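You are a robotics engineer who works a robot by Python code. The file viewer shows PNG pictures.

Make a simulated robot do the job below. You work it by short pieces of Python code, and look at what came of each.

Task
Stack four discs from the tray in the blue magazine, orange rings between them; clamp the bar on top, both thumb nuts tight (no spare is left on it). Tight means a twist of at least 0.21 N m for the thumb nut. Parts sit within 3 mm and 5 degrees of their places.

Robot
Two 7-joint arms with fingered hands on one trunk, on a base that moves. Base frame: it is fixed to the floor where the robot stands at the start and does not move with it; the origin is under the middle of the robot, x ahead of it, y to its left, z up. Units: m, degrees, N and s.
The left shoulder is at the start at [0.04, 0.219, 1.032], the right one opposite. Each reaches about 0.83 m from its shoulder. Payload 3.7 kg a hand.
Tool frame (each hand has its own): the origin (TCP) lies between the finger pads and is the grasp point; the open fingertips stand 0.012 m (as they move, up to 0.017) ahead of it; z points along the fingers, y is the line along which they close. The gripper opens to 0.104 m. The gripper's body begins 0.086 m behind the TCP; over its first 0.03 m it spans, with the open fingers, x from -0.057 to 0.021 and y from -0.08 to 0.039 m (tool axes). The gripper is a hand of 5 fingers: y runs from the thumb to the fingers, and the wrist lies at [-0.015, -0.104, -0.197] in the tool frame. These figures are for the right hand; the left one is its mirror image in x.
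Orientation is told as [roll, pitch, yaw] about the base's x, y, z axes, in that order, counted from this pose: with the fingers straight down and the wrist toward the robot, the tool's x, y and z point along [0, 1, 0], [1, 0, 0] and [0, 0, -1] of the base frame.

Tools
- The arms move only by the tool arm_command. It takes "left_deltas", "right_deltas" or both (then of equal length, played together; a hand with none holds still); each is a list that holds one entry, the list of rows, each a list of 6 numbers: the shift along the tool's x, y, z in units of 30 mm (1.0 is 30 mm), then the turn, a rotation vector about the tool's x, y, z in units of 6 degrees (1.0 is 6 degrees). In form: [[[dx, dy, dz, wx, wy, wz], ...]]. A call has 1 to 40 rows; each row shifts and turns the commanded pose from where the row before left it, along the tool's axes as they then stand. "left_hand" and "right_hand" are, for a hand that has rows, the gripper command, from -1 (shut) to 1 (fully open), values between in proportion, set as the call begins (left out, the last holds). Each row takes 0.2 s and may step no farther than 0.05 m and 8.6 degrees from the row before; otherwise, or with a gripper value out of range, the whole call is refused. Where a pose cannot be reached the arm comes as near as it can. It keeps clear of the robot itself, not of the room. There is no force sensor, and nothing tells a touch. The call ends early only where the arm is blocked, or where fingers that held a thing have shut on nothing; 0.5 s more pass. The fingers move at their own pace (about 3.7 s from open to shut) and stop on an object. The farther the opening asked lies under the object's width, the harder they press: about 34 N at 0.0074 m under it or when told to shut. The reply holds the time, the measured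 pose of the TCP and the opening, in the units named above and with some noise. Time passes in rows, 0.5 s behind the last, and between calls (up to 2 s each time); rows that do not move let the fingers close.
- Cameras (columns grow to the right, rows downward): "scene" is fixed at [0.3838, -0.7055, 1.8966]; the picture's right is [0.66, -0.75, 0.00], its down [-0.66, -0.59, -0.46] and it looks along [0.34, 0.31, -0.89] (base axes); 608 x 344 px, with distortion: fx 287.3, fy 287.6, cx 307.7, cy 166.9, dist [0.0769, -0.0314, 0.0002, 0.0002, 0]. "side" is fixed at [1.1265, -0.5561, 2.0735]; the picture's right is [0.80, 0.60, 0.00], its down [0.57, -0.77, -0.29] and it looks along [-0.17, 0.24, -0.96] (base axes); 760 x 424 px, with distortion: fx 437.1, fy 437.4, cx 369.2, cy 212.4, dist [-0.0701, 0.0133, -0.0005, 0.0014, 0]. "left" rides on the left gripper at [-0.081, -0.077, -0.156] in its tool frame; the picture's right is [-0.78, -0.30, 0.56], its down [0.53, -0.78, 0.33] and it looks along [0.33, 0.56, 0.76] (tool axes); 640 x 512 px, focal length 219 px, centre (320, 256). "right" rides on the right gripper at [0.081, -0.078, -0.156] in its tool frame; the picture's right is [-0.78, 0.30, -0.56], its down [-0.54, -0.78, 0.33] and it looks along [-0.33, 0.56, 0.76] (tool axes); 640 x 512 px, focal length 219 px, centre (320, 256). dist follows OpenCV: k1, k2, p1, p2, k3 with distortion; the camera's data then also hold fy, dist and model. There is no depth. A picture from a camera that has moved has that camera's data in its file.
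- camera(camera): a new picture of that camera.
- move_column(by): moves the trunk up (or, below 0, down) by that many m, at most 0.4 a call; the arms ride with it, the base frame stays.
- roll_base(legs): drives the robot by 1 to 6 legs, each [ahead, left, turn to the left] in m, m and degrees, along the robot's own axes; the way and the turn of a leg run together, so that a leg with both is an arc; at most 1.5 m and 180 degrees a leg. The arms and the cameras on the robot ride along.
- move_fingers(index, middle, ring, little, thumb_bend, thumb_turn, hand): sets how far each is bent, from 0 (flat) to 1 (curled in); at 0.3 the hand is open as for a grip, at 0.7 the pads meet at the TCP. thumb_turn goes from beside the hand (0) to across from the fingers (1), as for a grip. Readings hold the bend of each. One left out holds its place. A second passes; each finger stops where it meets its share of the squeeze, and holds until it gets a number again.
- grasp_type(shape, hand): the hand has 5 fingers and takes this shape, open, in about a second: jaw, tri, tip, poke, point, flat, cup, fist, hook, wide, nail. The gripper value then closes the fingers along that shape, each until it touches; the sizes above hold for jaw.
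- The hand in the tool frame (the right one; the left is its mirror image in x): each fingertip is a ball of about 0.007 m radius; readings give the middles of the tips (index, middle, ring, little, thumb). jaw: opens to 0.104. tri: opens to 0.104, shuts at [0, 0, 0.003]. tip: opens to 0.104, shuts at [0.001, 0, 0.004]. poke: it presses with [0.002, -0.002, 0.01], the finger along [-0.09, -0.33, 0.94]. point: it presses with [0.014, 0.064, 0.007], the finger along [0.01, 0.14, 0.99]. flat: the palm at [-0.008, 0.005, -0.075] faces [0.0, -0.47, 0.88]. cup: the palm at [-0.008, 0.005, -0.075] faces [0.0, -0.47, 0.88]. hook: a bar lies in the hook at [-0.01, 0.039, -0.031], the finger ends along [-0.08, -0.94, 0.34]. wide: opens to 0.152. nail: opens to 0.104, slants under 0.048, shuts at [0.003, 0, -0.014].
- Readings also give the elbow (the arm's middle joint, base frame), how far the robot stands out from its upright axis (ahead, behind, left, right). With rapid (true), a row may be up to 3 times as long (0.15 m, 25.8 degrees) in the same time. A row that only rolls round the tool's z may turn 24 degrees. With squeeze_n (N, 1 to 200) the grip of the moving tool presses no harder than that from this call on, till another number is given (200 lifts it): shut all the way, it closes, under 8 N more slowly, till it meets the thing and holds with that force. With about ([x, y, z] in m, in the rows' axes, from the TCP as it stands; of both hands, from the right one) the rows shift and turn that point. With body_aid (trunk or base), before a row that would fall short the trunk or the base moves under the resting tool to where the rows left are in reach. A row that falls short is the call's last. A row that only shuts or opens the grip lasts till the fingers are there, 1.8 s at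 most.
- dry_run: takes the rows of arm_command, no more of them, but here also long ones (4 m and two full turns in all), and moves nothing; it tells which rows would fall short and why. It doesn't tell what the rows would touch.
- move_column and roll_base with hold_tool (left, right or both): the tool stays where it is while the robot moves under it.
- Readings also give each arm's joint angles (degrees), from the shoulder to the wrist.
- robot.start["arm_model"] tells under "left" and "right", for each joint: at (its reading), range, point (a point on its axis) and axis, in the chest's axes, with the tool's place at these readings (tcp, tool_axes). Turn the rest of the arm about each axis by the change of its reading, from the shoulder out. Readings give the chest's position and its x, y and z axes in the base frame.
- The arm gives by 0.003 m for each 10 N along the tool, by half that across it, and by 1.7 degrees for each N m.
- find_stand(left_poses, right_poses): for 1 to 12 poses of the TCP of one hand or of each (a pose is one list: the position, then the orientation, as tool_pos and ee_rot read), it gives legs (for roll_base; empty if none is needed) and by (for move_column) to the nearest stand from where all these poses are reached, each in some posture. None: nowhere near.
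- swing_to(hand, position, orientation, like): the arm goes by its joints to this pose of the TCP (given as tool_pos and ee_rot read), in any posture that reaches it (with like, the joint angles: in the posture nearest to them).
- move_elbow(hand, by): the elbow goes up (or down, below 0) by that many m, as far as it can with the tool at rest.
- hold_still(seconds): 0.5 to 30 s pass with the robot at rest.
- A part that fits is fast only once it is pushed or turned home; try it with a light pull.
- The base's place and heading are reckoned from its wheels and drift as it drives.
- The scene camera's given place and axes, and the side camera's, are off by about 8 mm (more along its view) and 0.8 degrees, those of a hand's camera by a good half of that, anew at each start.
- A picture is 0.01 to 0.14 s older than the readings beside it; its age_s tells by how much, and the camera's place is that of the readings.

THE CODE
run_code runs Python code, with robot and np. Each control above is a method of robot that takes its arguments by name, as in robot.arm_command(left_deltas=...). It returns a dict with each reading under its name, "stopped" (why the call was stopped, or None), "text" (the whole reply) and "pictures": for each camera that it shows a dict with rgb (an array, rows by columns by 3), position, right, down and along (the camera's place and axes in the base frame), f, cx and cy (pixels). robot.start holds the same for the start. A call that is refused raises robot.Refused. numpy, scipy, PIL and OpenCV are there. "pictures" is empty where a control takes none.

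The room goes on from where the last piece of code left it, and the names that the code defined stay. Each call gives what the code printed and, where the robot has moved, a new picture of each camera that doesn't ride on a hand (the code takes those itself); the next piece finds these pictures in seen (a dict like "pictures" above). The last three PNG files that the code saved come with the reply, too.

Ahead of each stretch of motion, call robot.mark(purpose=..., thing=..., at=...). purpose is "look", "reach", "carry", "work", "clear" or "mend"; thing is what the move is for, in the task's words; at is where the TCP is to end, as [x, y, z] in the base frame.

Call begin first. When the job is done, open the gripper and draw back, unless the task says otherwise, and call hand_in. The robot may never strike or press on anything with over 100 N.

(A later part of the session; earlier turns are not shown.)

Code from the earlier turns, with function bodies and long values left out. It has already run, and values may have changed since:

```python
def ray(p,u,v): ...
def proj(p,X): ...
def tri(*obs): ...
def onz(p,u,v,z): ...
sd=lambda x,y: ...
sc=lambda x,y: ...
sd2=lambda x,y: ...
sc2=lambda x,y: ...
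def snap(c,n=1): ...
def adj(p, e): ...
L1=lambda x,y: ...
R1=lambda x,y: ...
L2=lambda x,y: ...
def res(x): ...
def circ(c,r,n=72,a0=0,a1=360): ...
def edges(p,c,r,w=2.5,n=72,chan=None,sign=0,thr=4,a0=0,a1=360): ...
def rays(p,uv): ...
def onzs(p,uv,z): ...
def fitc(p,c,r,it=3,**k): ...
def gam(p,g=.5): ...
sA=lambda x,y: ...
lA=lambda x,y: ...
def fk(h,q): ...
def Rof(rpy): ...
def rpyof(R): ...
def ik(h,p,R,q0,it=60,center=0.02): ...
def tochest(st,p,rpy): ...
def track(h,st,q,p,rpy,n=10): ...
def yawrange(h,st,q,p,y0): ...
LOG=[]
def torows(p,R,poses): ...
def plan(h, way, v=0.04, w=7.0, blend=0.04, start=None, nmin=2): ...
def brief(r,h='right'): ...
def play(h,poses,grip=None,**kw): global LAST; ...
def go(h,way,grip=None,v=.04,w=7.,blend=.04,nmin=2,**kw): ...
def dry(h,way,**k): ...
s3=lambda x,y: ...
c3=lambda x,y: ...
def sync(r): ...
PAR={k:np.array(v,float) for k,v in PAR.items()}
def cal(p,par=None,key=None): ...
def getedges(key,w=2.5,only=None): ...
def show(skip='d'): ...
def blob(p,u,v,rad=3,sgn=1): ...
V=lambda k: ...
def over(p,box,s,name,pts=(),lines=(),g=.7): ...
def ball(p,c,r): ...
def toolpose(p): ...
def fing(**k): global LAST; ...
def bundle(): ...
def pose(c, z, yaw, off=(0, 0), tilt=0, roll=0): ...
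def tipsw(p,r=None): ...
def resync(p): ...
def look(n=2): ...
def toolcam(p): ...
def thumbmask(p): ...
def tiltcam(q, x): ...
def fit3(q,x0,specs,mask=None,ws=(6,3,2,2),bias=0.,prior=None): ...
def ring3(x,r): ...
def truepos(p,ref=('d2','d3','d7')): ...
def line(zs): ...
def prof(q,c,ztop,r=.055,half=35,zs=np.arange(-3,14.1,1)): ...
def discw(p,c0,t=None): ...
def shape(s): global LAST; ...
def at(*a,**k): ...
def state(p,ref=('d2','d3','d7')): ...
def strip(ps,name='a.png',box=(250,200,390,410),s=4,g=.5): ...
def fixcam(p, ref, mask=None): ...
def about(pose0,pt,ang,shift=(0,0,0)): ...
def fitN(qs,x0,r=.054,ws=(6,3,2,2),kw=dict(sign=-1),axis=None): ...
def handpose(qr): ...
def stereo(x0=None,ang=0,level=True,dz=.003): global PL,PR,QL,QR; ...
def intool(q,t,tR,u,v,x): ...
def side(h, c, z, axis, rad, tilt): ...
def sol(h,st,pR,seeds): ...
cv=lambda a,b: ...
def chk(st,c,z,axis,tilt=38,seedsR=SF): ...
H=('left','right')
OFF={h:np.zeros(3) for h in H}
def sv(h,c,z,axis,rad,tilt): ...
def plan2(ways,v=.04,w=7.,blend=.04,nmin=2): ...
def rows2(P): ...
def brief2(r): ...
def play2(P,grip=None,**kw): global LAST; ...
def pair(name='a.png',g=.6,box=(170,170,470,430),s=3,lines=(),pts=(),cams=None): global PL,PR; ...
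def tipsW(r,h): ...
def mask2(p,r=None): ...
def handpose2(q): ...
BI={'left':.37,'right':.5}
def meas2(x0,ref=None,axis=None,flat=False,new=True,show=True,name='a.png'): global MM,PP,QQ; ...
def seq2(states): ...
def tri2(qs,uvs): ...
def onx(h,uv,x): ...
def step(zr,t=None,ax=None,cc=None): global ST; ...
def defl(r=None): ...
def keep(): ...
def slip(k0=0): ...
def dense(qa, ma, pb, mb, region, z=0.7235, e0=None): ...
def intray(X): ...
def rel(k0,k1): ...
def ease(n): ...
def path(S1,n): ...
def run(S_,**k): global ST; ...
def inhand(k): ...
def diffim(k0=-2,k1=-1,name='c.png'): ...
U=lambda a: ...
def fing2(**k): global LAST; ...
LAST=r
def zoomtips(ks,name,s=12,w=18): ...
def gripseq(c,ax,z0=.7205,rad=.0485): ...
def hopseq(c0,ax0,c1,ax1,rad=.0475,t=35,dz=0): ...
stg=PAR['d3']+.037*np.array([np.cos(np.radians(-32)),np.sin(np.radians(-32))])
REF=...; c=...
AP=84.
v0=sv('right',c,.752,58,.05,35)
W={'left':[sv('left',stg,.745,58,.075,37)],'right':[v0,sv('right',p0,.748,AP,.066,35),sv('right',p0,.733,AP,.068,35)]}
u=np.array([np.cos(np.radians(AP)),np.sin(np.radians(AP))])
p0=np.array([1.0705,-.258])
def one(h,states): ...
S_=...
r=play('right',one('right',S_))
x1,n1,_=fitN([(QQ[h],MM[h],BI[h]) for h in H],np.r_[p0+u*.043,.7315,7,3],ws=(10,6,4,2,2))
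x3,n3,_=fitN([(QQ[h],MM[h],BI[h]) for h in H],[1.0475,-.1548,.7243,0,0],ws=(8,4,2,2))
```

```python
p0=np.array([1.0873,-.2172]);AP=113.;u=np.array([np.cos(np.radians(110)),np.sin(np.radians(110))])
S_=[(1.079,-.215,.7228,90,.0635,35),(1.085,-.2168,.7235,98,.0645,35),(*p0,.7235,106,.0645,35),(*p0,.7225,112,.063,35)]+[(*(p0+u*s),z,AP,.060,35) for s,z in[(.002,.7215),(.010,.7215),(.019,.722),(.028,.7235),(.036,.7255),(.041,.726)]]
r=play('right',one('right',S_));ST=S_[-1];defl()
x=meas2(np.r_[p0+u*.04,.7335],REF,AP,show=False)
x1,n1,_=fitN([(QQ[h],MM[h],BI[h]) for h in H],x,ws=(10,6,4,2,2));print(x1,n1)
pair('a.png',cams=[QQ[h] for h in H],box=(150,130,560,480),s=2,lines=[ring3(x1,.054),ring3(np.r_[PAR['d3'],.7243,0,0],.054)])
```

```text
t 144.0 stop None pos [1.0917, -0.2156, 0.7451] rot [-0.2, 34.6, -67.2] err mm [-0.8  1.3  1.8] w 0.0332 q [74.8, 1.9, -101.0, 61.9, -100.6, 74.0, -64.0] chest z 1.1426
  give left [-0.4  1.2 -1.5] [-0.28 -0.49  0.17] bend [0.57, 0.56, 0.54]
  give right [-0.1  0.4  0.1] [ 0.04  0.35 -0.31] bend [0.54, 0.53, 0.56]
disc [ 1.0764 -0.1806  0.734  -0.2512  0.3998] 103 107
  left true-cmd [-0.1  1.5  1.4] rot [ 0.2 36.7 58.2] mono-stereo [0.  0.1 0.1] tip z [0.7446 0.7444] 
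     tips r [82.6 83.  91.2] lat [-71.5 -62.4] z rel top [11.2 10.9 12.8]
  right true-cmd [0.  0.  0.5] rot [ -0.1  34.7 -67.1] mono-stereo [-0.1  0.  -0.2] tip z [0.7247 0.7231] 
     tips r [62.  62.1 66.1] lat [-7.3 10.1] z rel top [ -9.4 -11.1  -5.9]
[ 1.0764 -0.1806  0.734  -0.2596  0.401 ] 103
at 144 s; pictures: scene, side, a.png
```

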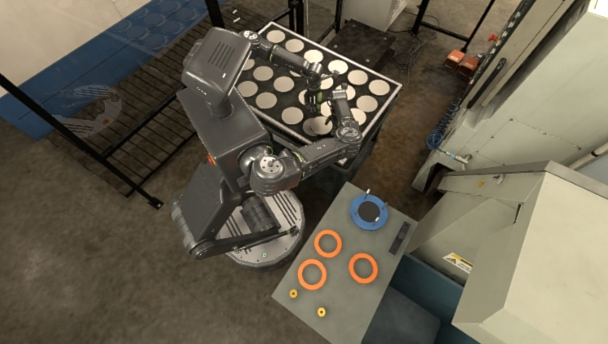

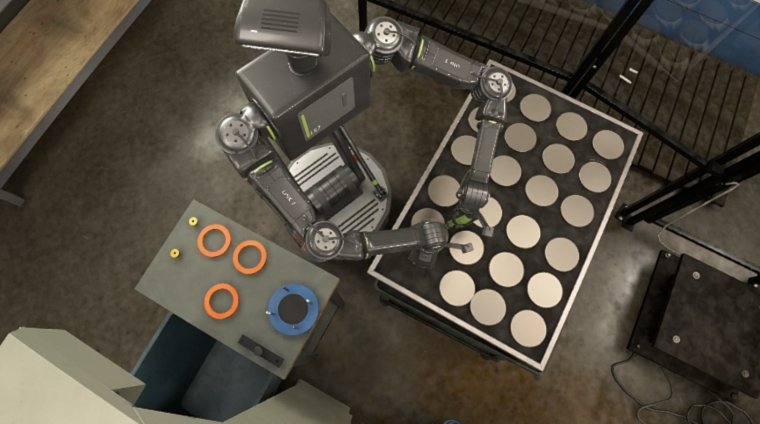

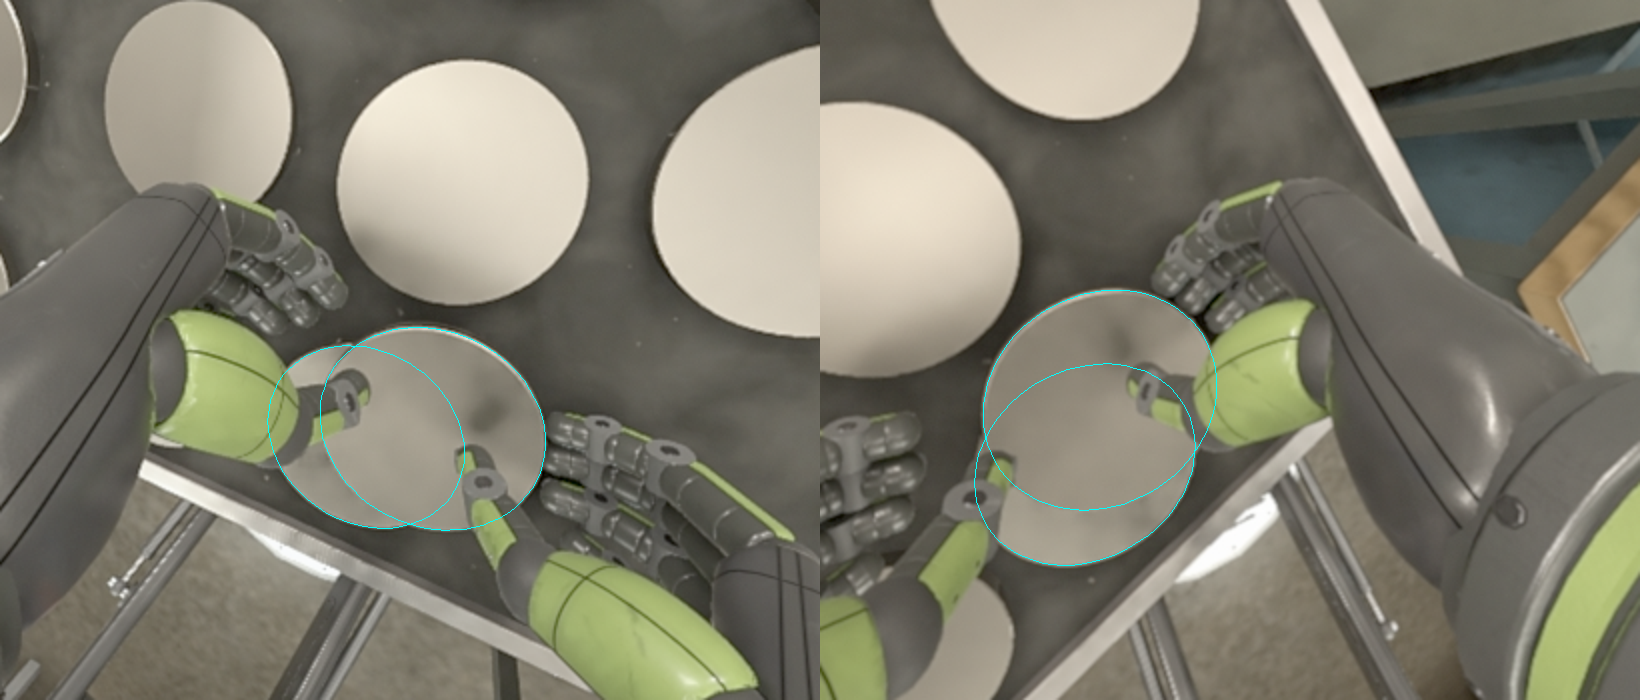

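```python
c=np.array([1.0764,-.1812]);AX=50.5
robot.mark(purpose='reach',thing='first disc, under its overhanging edge',at=[float(v) for v in sv('right',c,.721,AX,.056,34)[:3]])
W={'left':[sv('left',c,.740,AX,.065,35)],'right':[sv('right',c,.733,105,.070,35),sv('right',c,.738,88,.072,35),sv('right',c,.74,68,.071,35),sv('right',c,.740,AX,.065,35)]}
r=play2(plan2(W,v=.03,w=8,blend=.015));ST=(*c,.74,AX,.065,35)
def refit(tol=.0015):
    global LAST
    for h in H:
        T=np.array(LAST[h+'_fingertips']);k={}
        for i,n,y,b in((0,'index',.0247,.565),(1,'middle',.0247,.565),(2,'ring',.0268,.55),(4,'thumb_bend',-.018,.62)):
            if abs(T[i,1]-y)>tol*(2 if i==2 else 1):k[n]=b
        if k:
            LAST=robot.move_fingers(hand=h,**k);LOG.append(LAST);print('refit',h,k,LAST[h+'_fingertips'])
refit()
x=meas2(x1,REF,AX)
```

```text
t 146.6 stop None chest z 1.1429 base [0.604, -0.1509, -14.6]
  left [ 1.1087 -0.1454  0.7559] [-0.2, 35.0, 50.3] err [-0.1  2.3  0.7] q [  73.   34.  -94.   86. -106.   76.  -60.] tips [-0.0058  0.0247  0.0036] [0.0105 0.0251 0.0036] w [ 1.1248 -0.1351  0.7388  1.1124 -0.1245  0.7385]
  right [ 1.0486 -0.2202  0.7582] [0.2, 34.8, -129.2] err [-0.1 -0.7  0.9] q [  74.    8. -100.   84. -104.   79.   13.] tips [0.0056 0.0244 0.0031] [-0.0106  0.0261  0.0045] w [ 1.0414 -0.2379  0.7417  1.0285 -0.2281  0.7396]
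disc [ 1.076  -0.1805  0.7341 -0.2898  0.4785] 124 134
  left true-cmd [0.2 1.1 2. ] rot [ 0.1 34.9 50.4] mono-stereo [ 0.1 -0.  -0. ] tip z [0.7401 0.7399] 
     tips r [65.9 65.9 74.3] lat [-9.7  6.6] z rel top [6.7 6.4 8.4]
  right true-cmd [ 0.2  0.6 -0.2] rot [   0.1   34.7 -129.3] mono-stereo [-0.4 -0.4  1.2] tip z [0.7407 0.7386] 
     tips r [65.9 66.2 72. ] lat [-9.2  7. ] z rel top [6.1 3.9 6.8]
at 147 s; pictures: scene, side, a.png
```

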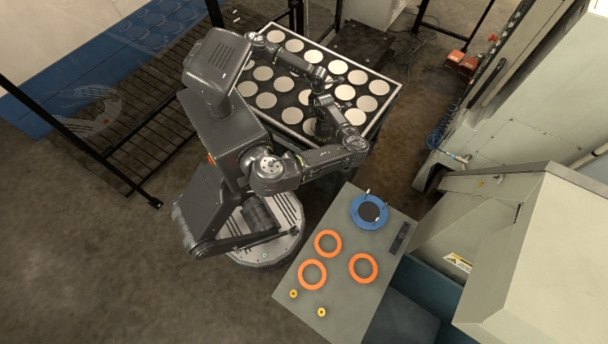

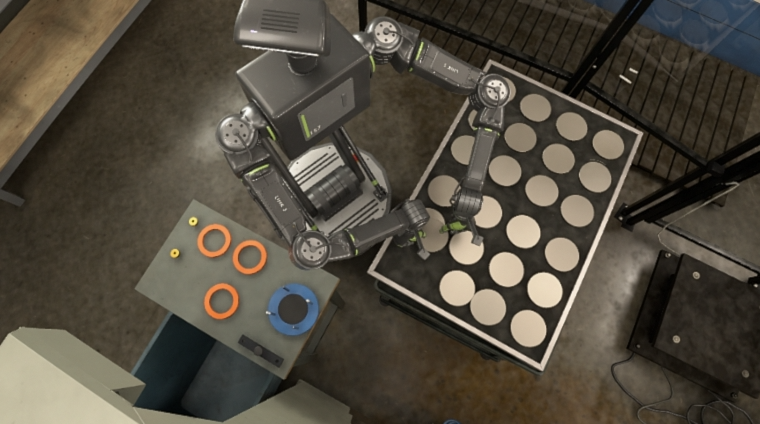

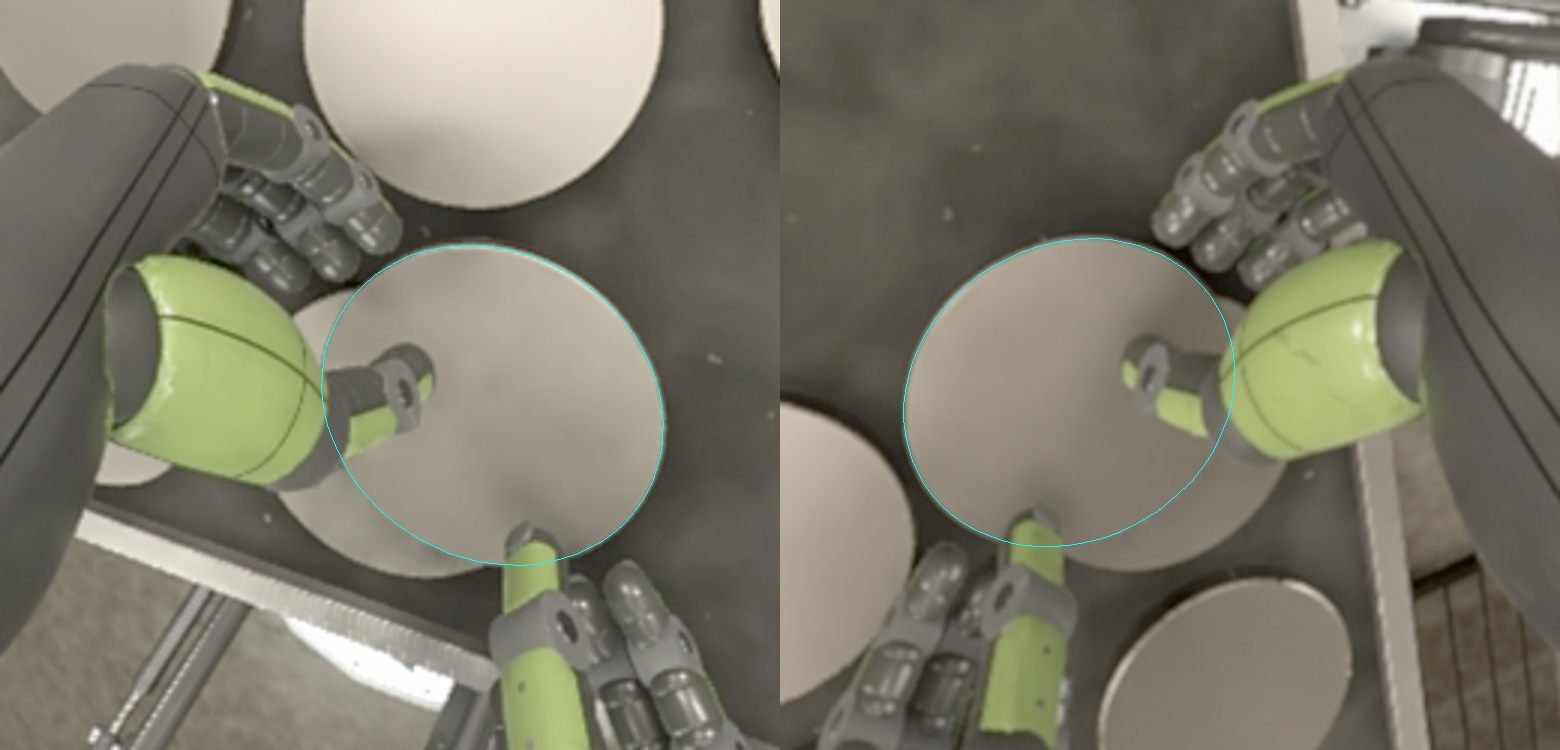

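```python
c=np.array([1.0757,-.1806])
def underseq(c,ax,z0=.7212,rad=.049):
    return [(*c,z0+dz,ax,rd,t) for dz,rd,t in[(.014,.0645,35),(.006,.0632,34.3),(.0015,.0618,33.7),(0,.0595,33.5),(-.0003,.0565,33.6),(0,.053,33.9),(.0005,.0505,34.1),(.001,rad,34.2)]]
r=run(underseq(c,AX));x=meas2(np.r_[x[:2],.736],REF,AX);keep();zoomtips([-1],'b.png',w=24,s=9);inhand(-1)
```

```text
t 148.7 stop None chest z 1.1428 base [0.604, -0.1509, -14.6]
  left [ 1.1001 -0.1525  0.7384] [-0.1, 33.7, 50.6] err [2.3 7.1 1.2] q [  71.   32.  -95.   85. -109.   75.  -58.] tips [-0.0062  0.0238  0.0037] [0.0105 0.0251 0.0036] w [ 1.1162 -0.1427  0.7221  1.104  -0.1313  0.7215]
  right [ 1.0568 -0.2095  0.7384] [0.1, 33.2, -129.4] err [-1.5 -3.2 -0.9] q [  72.    4. -101.   77. -104.   79.   11.] tips [0.006  0.0241 0.0045] [-0.0097  0.0213  0.0039] w [ 1.0502 -0.227   0.7214  1.0394 -0.2155  0.7235]
  give left [ 5.2 -1.  -0.6] [ 0.16 -0.87  0.29] bend [0.57, 0.56, 0.54]
  give right [-4.1 -1.9 -1. ] [-0.29  0.92 -0.15] bend [0.57, 0.59, 0.56]
disc [ 1.075  -0.1834  0.7374 -2.8662  3.7604] 86 95
  left true-cmd [5.1 5.5 1.1] rot [ 0.  33.5 50.6] mono-stereo [ 0.1 -0.1 -0.1] tip z [0.722  0.7214] 
     tips r [59.9 60.8 69.4] lat [-9.3  7.4] z rel top [-10.4 -11.3  -9.1]
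  right true-cmd [-1.  -2.4 -1.6] rot [   0.1   32.9 -129.4] mono-stereo [-0.4 -0.6  2.2] tip z [0.7208 0.7228] 
     tips r [47.9 45.7 56.4] lat [-8.9  6.9] z rel top [-20.3 -18.4 -19.2]
  in left [  3.  -33.1  23. ] -1.1 [0.0286, 0.0276, -0.0006] [0.0009, -0.0179, 0.0027]
  in right [ -2.4 -25.7  17. ] 1.2 [-0.0267, 0.0262, 0.0007] [0.0004, -0.0183, 0.0032]
at 149 s; pictures: scene, side, a.png, b.png
```

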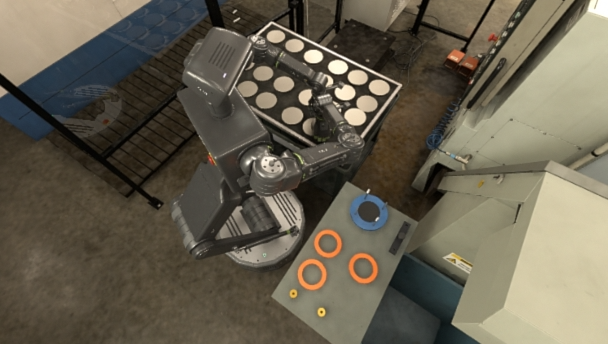

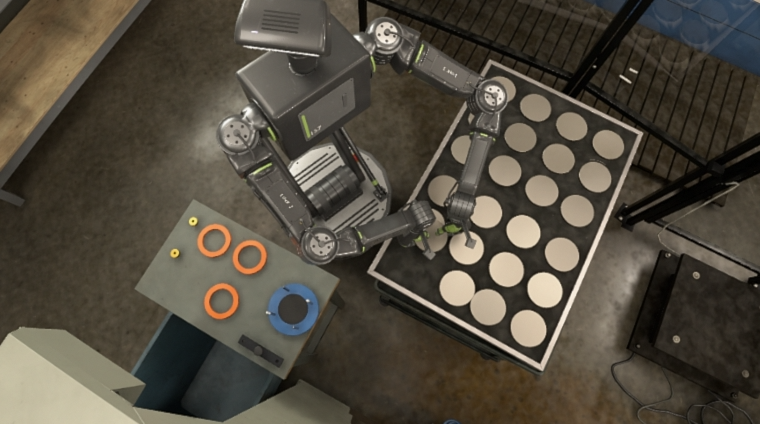

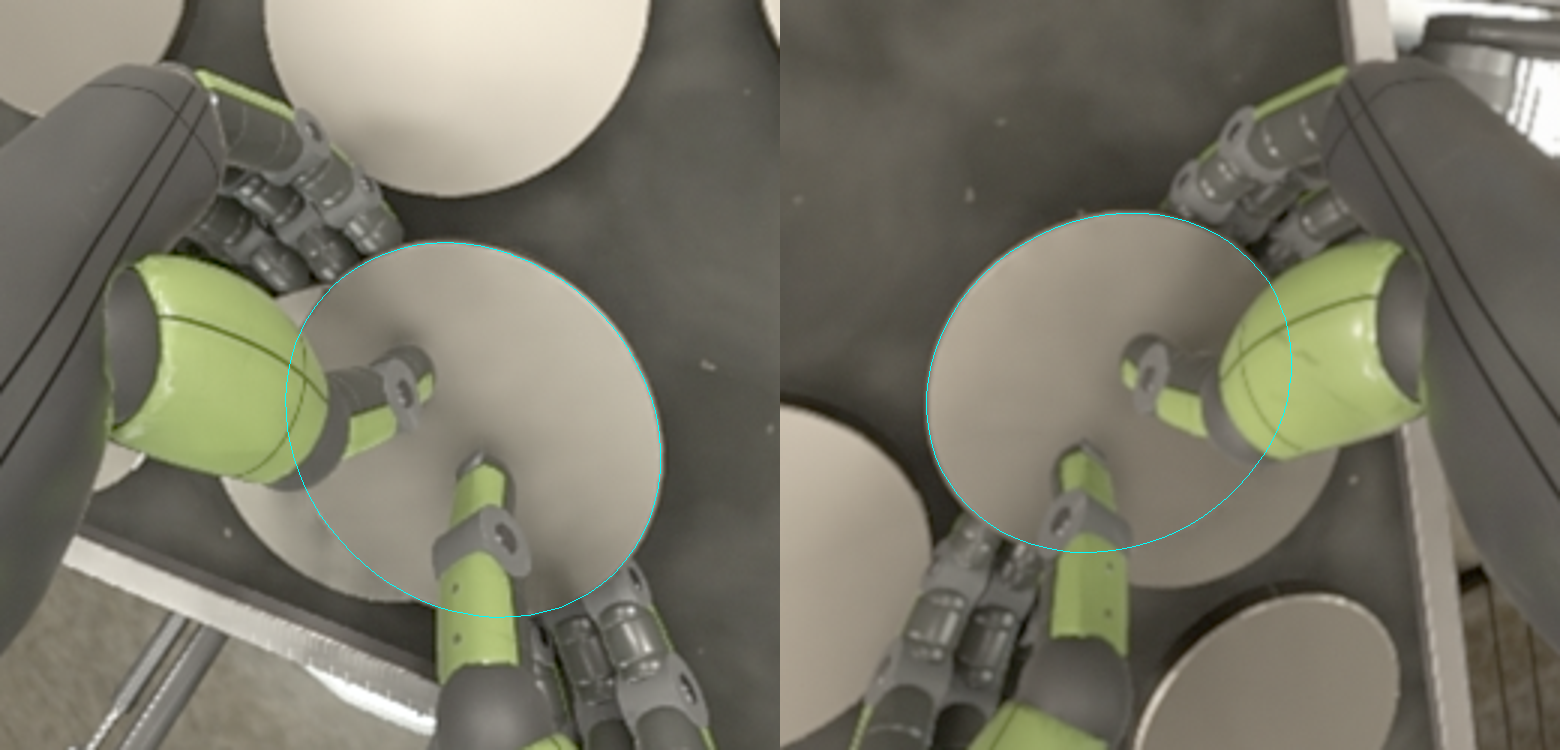

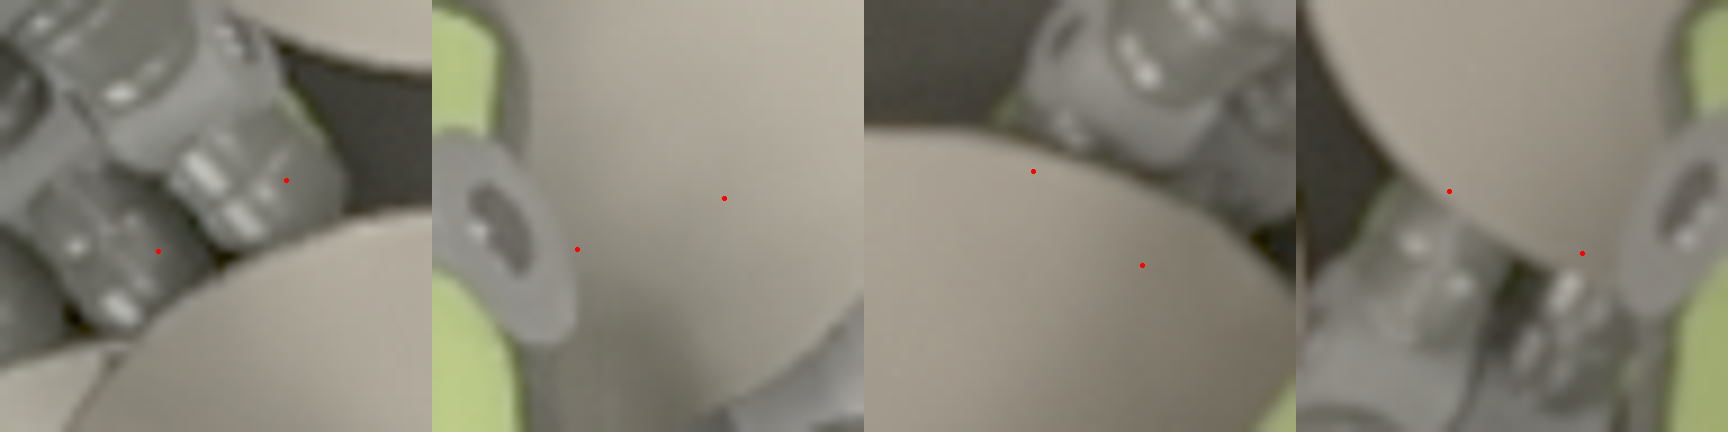

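```python
OFF['left'][2]=-.0028
r=run([(*c,.7215,AX,.0478,34.4),(*c,.7213,AX,.0455,34.8),(*c,.7213,AX,.0435,35.1)])
x=meas2(x,REF,AX);keep();inhand(-1)
```

```text
t 150.0 stop None chest z 1.1416 base [0.604, -0.151, -14.6]
  left [ 1.0989 -0.1554  0.7395] [-0.5, 34.0, 50.2] err [4.5 8.3 3.6] q [  71.   32.  -95.   86. -108.   75.  -58.] tips [-0.007   0.0269  0.0042] [0.012  0.0273 0.005 ] w [ 1.1171 -0.1445  0.721   1.1024 -0.1326  0.72  ]
  right [ 1.0573 -0.2076  0.7381] [-0.2, 33.5, -129.4] err [-4.4 -5.3 -0.6] q [  72.    4. -100.   77. -104.   78.   11.] tips [0.0071 0.0228 0.0049] [-0.0098  0.0222  0.0051] w [ 1.0524 -0.2247  0.7214  1.0397 -0.2135  0.7216]
  give left [ 8.6 -2.3  2.1] [-0.13 -1.44  0.08] bend [0.55, 0.54, 0.53]
  give right [-7.8  0.3 -1.2] [0.07 1.53 0.1 ] bend [0.57, 0.57, 0.56]
disc [ 1.0745 -0.1842  0.7372 -2.4596  5.4342] 77 89
  left true-cmd [7.2 6.  4.9] rot [-0.4 33.8 50.1] mono-stereo [-0.  -0.2 -0.4] tip z [0.7223 0.7213] 
     tips r [60.  59.4 67.7] lat [-11.7   7.2] z rel top [ -8.9 -10.7  -7.7]
  right true-cmd [-5.5 -5.9 -0.7] rot [  -0.    33.2 -129.5] mono-stereo [-0.6 -0.9  3.2] tip z [0.7214 0.7216] 
     tips r [45.8 45.  55.8] lat [-9.   7.8] z rel top [-19.6 -20.2 -19.8]
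  in left [  3.9 -29.4  24. ] -3.0 [0.0273, 0.0297, -0.0007] [0.0009, -0.0179, 0.0027]
  in right [ -1.1 -24.8  17.2] 2.6 [-0.0261, 0.0262, 0.0005] [0.0, -0.0189, 0.0031]
at 150 s; pictures: scene, side, a.png
```

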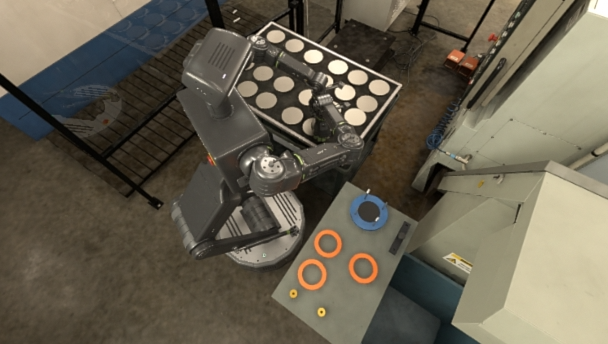

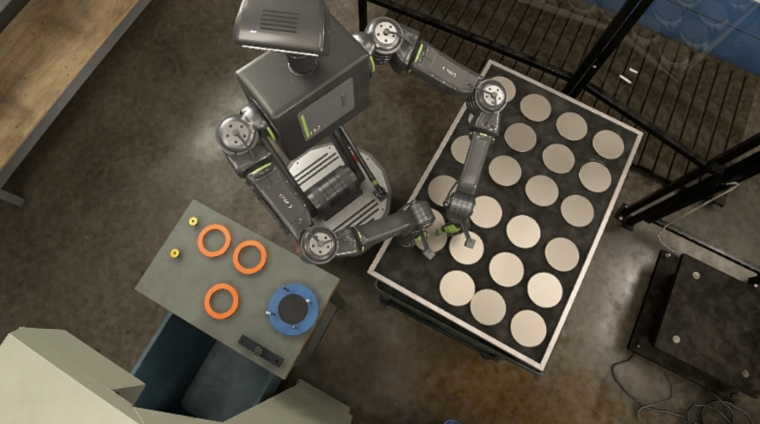

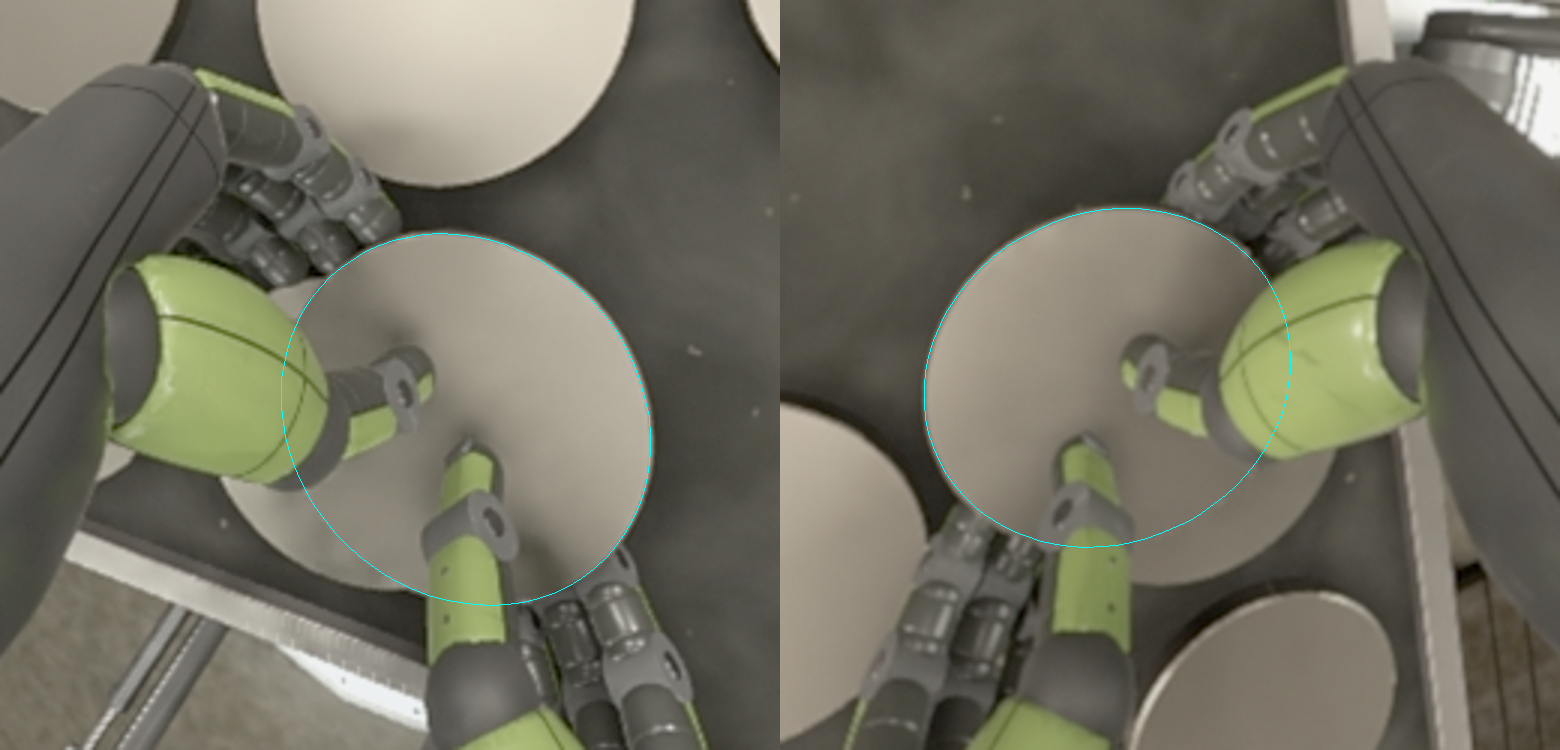

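```python
OFF['left'][2]=-.0021
c1=np.array([1.0752,-.1815])
robot.mark(purpose='mend',thing='first disc, thumbs set over its edge',at=[float(v) for v in sv('right',c1,.733,AX,.064,35)[:3]])
r=run([(*c,.7215,AX,.047,34.6),(*c,.7215,AX,.052,34.2),(*c1,.7215,AX,.0565,34),(*c1,.7217,AX,.0605,34),(*c1,.725,AX,.063,34.3),(*c1,.733,AX,.064,35)]);c=c1
r=fing2(thumb_bend=.95)
x=meas2(np.r_[c,.734],REF,AX)
```

```text
t 151.7 stop None chest z 1.1411 base [0.604, -0.1509, -14.6]
  left [ 1.1047 -0.146   0.7486] [0.0, 35.0, 50.6] err [-2.3  2.8  0.4] q [  72.   34.  -94.   86. -106.   76.  -60.] tips [-0.0054  0.0262  0.004 ] [0.0113 0.0259 0.0027] w [ 1.121  -0.1346  0.7303  1.1085 -0.1236  0.7315]
  right [ 1.0487 -0.2199  0.7521] [0.1, 35.0, -129.3] err [ 0.6 -0.9  1.8] q [  74.    8. -100.   83. -105.   78.   13.] tips [0.0057 0.0281 0.0041] [-0.0122  0.0235  0.0024] w [ 1.04   -0.2395  0.7326  1.0279 -0.226   0.7366]
  give left [-0.6  0.3 -1.1] [ 0.22 -0.26  0.17] bend [0.56, 0.56, 0.54]
  give right [-0.  -2.   1.5] [-0.34 -0.13 -0.21] bend [0.54, 0.57, 0.55]
t 153.9 stop None chest z 1.1411 base [0.604, -0.1509, -14.6]
  left [ 1.1055 -0.1463  0.7499] [0.0, 35.0, 50.6] err [-1.5  2.5  1.7] q [  72.   34.  -94.   86. -106.   76.  -60.] tips [-0.006   0.0291  0.0036] [0.0105 0.0253 0.0039] w [ 1.124  -0.1333  0.7303  1.1091 -0.1253  0.7322]
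  right [ 1.0487 -0.2199  0.7516] [0.1, 35.0, -129.3] err [ 0.6 -0.9  1.3] q [  74.    8. -100.   83. -105.   78.   13.] tips [0.0063 0.029  0.0039] [-0.0104  0.0255  0.0036] w [ 1.0399 -0.2406  0.7318  1.0287 -0.2279  0.734 ]
   left [0.52, 0.56, 0.54, 0.54, 0.86, 1.0] [[-0.006, 0.0291, 0.0036], [0.0105, 0.0253, 0.0039], [0.0273, 0.0288, 0.0002], [0.0425, 0.0299, -0.0118], [-0.0081, 0.0257, -0.0191]]
   right [0.53, 0.56, 0.56, 0.57, 0.86, 1.0] [[0.0063, 0.029, 0.0039], [-0.0104, 0.0255, 0.0036], [-0.0286, 0.0255, 0.0003], [-0.0421, 0.0267, -0.012], [0.0078, 0.0259, -0.0188]]
disc [ 1.0746 -0.1861  0.7343 -0.1739  0.4719] 149 159
  left true-cmd [-0.   1.2  2.2] rot [ 0.1 34.9 50.6] mono-stereo [ 0.  -0.1 -0.1] tip z [0.7308 0.7328] 
     tips r [72.4 69.5 78.5] lat [-6.5 10. ] z rel top [-2.9 -1.  -0. ]
  right true-cmd [0.7 0.6 0.7] rot [   0.    34.9 -129.4] mono-stereo [-0.2 -0.1  0.2] tip z [0.7313 0.7335] 
     tips r [63.2 60.9 68.1] lat [-7.1  9.6] z rel top [-3.5 -1.3  1.3]
at 154 s; pictures: scene, side, a.png
```

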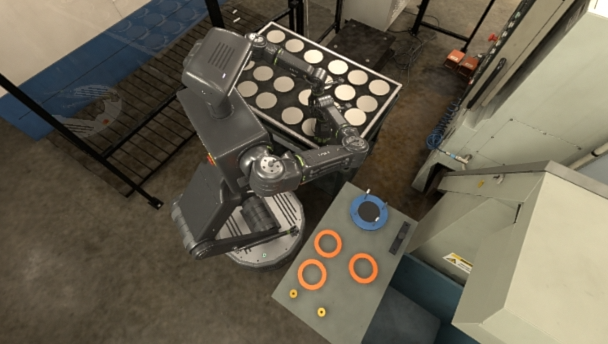

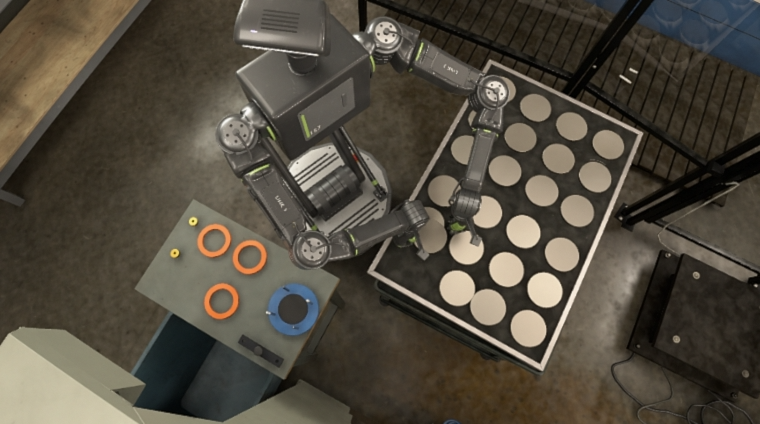

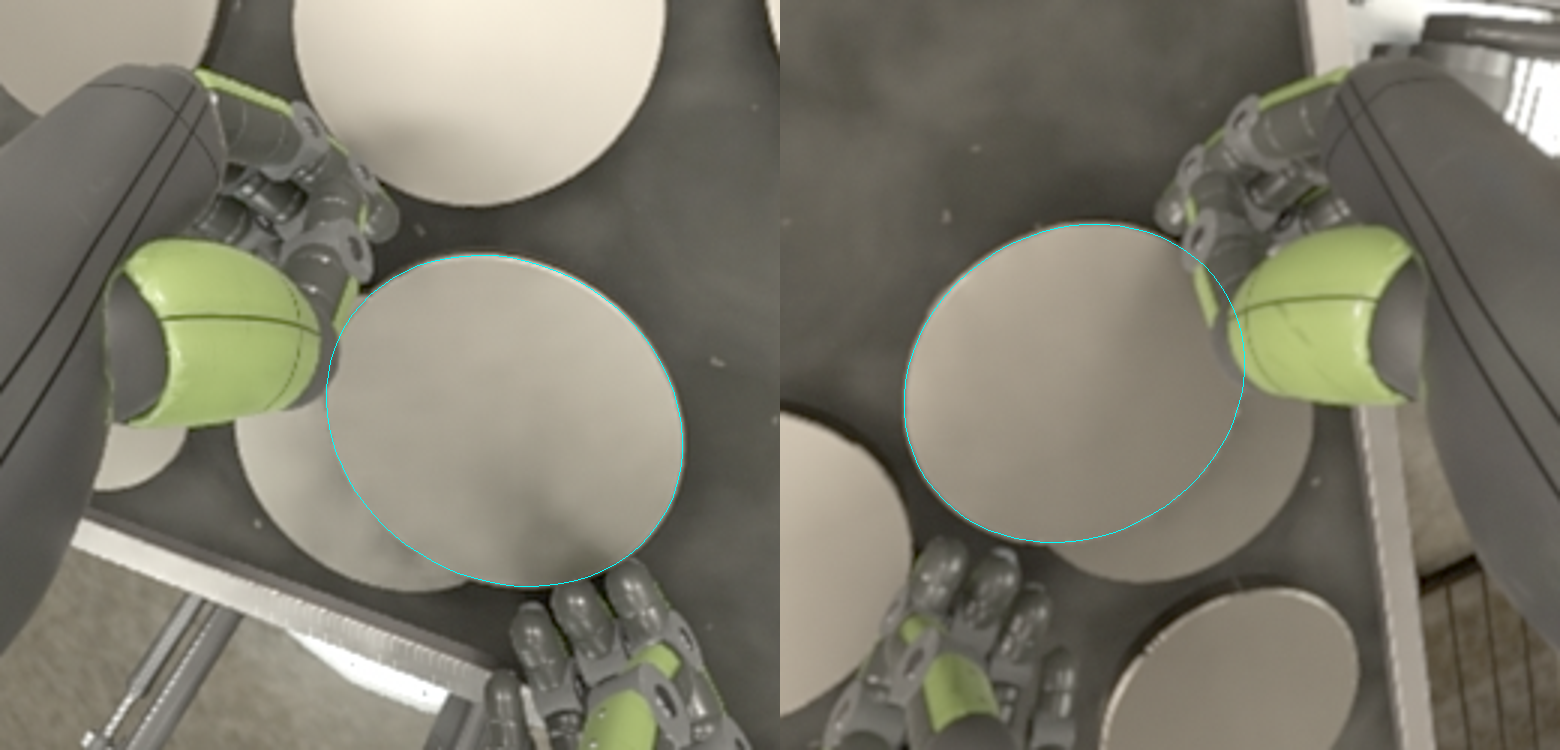

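```python
c=np.array([1.0743,-.1866]);AX=44.
TIP={'right':np.array([-.0024,.0295,.004]),'left':np.array([.0024,.0295,.004])}
P=plan2({h:[sv(h,c,.7345,AX,.0645,35.5)] for h in H},v=.01,w=4,nmin=3);r=play2(P);ST=(*c,.7345,AX,.0645,35.5)
r=fing2(index=.527,middle=.527,ring=.51)
x=meas2(x,REF,AX,show=False)
pair('a.png',g=.5,box=(220,220,450,512),s=3,cams=[QQ[h] for h in H],pts=[tipsW(LAST,h) for h in H])
```

```text
t 155.4 stop None chest z 1.1411 base [0.604, -0.1509, -14.6]
  left [ 1.1069 -0.1576  0.7531] [0.3, 35.7, 44.1] err [-0.4  2.4  0.3] q [  72.   32.  -94.   83. -105.   76.  -68.] tips [-0.006   0.0291  0.0036] [0.0105 0.0253 0.0039] w [ 1.1265 -0.1469  0.7332  1.1127 -0.1373  0.7352]
  right [ 1.0453 -0.2189  0.755 ] [0.0, 35.5, -135.7] err [-0.4 -0.5  0.1] q [  73.    9.  -99.   85. -105.   78.   21.] tips [0.0063 0.029  0.0039] [-0.0104  0.0255  0.0036] w [ 1.0344 -0.2383  0.735   1.0247 -0.2245  0.7373]
t 157.9 stop None chest z 1.1411 base [0.604, -0.1509, -14.6]
  left [ 1.1068 -0.1576  0.753 ] [0.3, 35.7, 44.1] err [-0.5  2.4  0.2] q [  72.   32.  -94.   83. -105.   76.  -68.] tips [-0.005   0.0312  0.0045] [0.0108 0.0301 0.0039] w [ 1.1266 -0.1454  0.7311  1.1152 -0.1344  0.7323]
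  right [ 1.0453 -0.219   0.7551] [0.0, 35.3, -135.6] err [-0.4 -0.6  0.2] q [  73.    9.  -99.   85. -105.   79.   20.] tips [0.0057 0.0309 0.0041] [-0.0116  0.0302  0.0051] w [ 1.033  -0.2391  0.7339  1.0217 -0.2259  0.7335]
   left [0.52, 0.52, 0.51, 0.54, 1.0, 0.33] [[-0.005, 0.0312, 0.0045], [0.0108, 0.0301, 0.0039], [0.0271, 0.0326, -0.0001], [0.0425, 0.0299, -0.0118], [-0.0352, 0.0329, -0.0318]]
   right [0.51, 0.52, 0.51, 0.57, 1.0, 0.6] [[0.0057, 0.0309, 0.0041], [-0.0116, 0.0302, 0.0051], [-0.028, 0.0317, 0.0], [-0.0421, 0.0267, -0.012], [0.0196, 0.0291, -0.0242]]
disc [ 1.0744 -0.186   0.7341 -0.1032  0.5975] 128 133
  left true-cmd [-0.1  1.4  2.1] rot [ 0.4 35.7 44.1] mono-stereo [-0.1 -0.2 -0.3] tip z [0.733  0.7342] 
     tips r [65.9 65.3 73.3] lat [-8.   7.8] z rel top [-0.5  0.6  2.4]
  right true-cmd [0.1 0.2 0.3] rot [  -0.    35.3 -135.8] mono-stereo [-0.2 -0.   0.3] tip z [0.734  0.7336] 
     tips r [66.4 65.2 73.2] lat [-9.   8.3] z rel top [-0.7 -1.2  2. ]
at 158 s; pictures: scene, side, a.png
```

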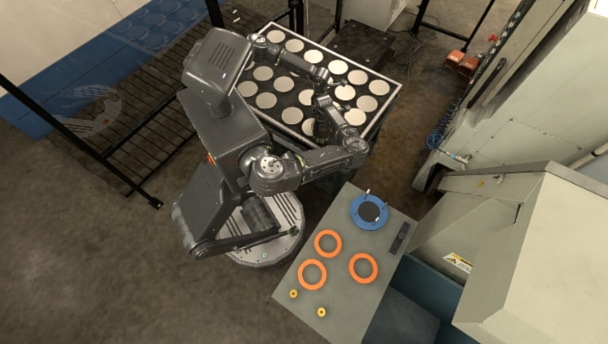

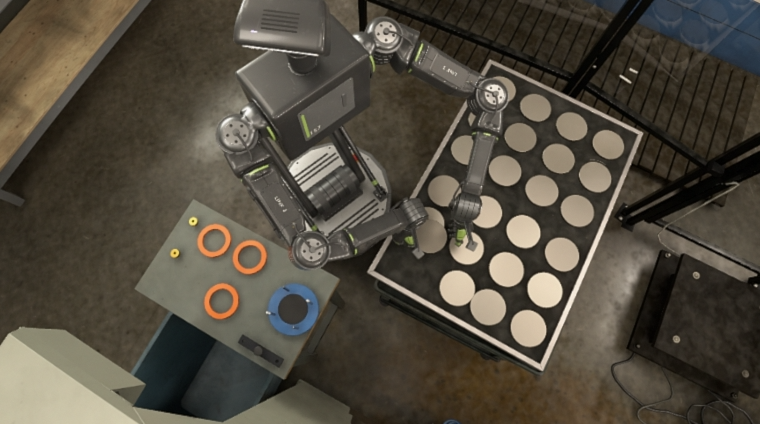

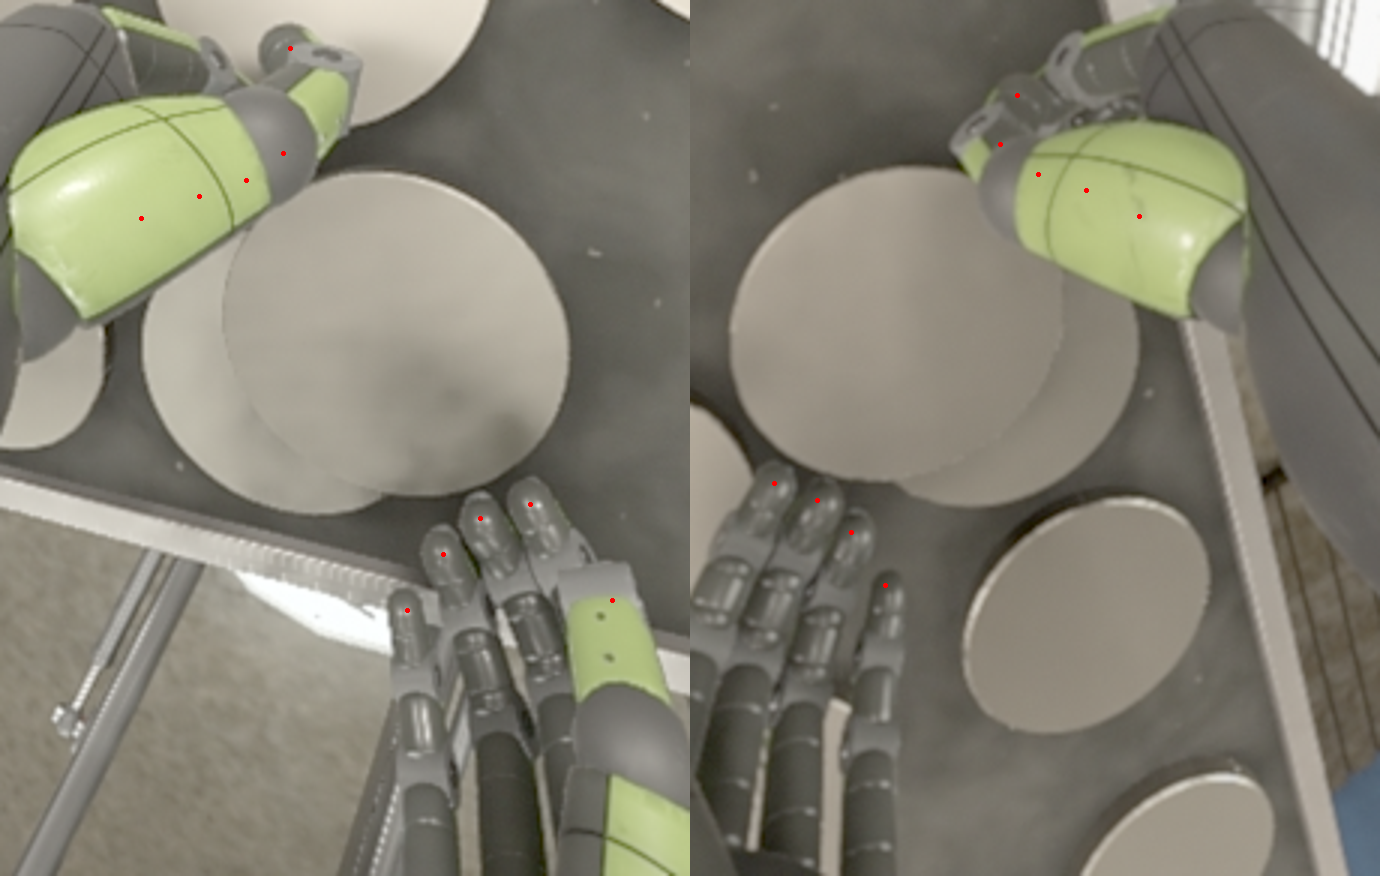

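```python
r=fing2(thumb_bend=.66,thumb_turn=1.)
TIP={'right':np.array([-.0026,.0304,.0043]),'left':np.array([.0026,.0304,.0043])}
AX=48.;c=np.array([1.0743,-.1863])
r=run([(*c,.7345,45.5,.0645,35),(*c,.7345,47.3,.064,34.3),(*c,.734,AX,.0635,34)])
for h in H:print(r[h+'_bend'],r[h+'_fingertips'])
x=meas2(x,REF,AX)
```

```text
t 160.1 stop None chest z 1.1411 base [0.604, -0.1509, -14.6]
  left [ 1.1068 -0.1576  0.753 ] [0.2, 35.7, 44.1] err [-0.5  2.4  0.2] q [  72.   32.  -94.   83. -105.   76.  -68.] tips [-0.005   0.0312  0.0045] [0.0108 0.0301 0.0039] w [ 1.1266 -0.1454  0.7311  1.1152 -0.1344  0.7323]
  right [ 1.0453 -0.219   0.7551] [0.0, 35.3, -135.6] err [-0.4 -0.6  0.2] q [  73.    9.  -99.   85. -105.   79.   20.] tips [0.0057 0.0309 0.0041] [-0.0116  0.0302  0.0051] w [ 1.033  -0.2391  0.7339  1.0217 -0.2259  0.7335]
   left [0.52, 0.52, 0.51, 0.54, 0.66, 1.0] [[-0.005, 0.0312, 0.0045], [0.0108, 0.0301, 0.0039], [0.0271, 0.0326, -0.0001], [0.0425, 0.0299, -0.0118], [-0.0011, -0.0126, 0.0027]]
   right [0.52, 0.52, 0.51, 0.57, 0.75, 0.22] [[0.0057, 0.0309, 0.0041], [-0.0116, 0.0302, 0.0051], [-0.028, 0.0317, 0.0], [-0.0421, 0.0267, -0.012], [0.0734, -0.0053, -0.0243]]
t 161.2 stop None chest z 1.1411 base [0.604, -0.1509, -14.6]
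  left [ 1.1027 -0.1557  0.7542] [0.2, 34.3, 47.9] err [-1.3  3.5  1.7] q [  72.   32.  -95.   85. -107.   77.  -62.] tips [-0.005   0.0312  0.0045] [0.0108 0.0301 0.0039] w [ 1.122  -0.1418  0.7329  1.1099 -0.1316  0.734 ]
  right [ 1.0489 -0.2192  0.7561] [-0.1, 33.9, -132.1] err [-0.6 -0.6  1.5] q [  74.    8. -100.   82. -104.   80.   15.] tips [0.0057 0.0309 0.0041] [-0.0116  0.0302  0.0051] w [ 1.0375 -0.2403  0.7355  1.0254 -0.2279  0.735 ]
  give left [ 0.5  0.6 -0.2] [ 0.45  0.05 -0.2 ] bend [0.52, 0.52, 0.51]
  give right [-0.6 -1.1  0.5] [-0.01 -0.11 -0.25] bend [0.52, 0.52, 0.51]
[0.52, 0.52, 0.51, 0.54, 0.66, 1.0] [[-0.005, 0.0312, 0.0045], [0.0108, 0.0301, 0.0039], [0.0271, 0.0326, -0.0001], [0.0425, 0.0299, -0.0118], [-0.0002, -0.0134, 0.0036]]
[0.52, 0.52, 0.51, 0.57, 0.73, 0.25] [[0.0057, 0.0309, 0.0041], [-0.0116, 0.0302, 0.0051], [-0.028, 0.0317, 0.0], [-0.0421, 0.0267, -0.012], [0.0703, -0.0081, -0.0208]]
disc [ 1.0744 -0.1862  0.7344  0.095   0.6921] 103 110
  left true-cmd [0.4 2.3 2.8] rot [ 0.3 34.3 47.9] mono-stereo [ 0. -0. -0.] tip z [0.7339 0.7351] 
     tips r [65.5 65.1 73.1] lat [-7.7  8.1] z rel top [0.1 1.1 2.9]
  right true-cmd [0.2 0.3 0. ] rot [  -0.3   34.  -132.1] mono-stereo [-0.3 -0.4  1.1] tip z [0.7339 0.7335] 
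     tips r [64.2 63.1 71.2] lat [-8.7  8.6] z rel top [-0.8 -1.4  1.9]
at 161 s; pictures: scene, side, a.png
```

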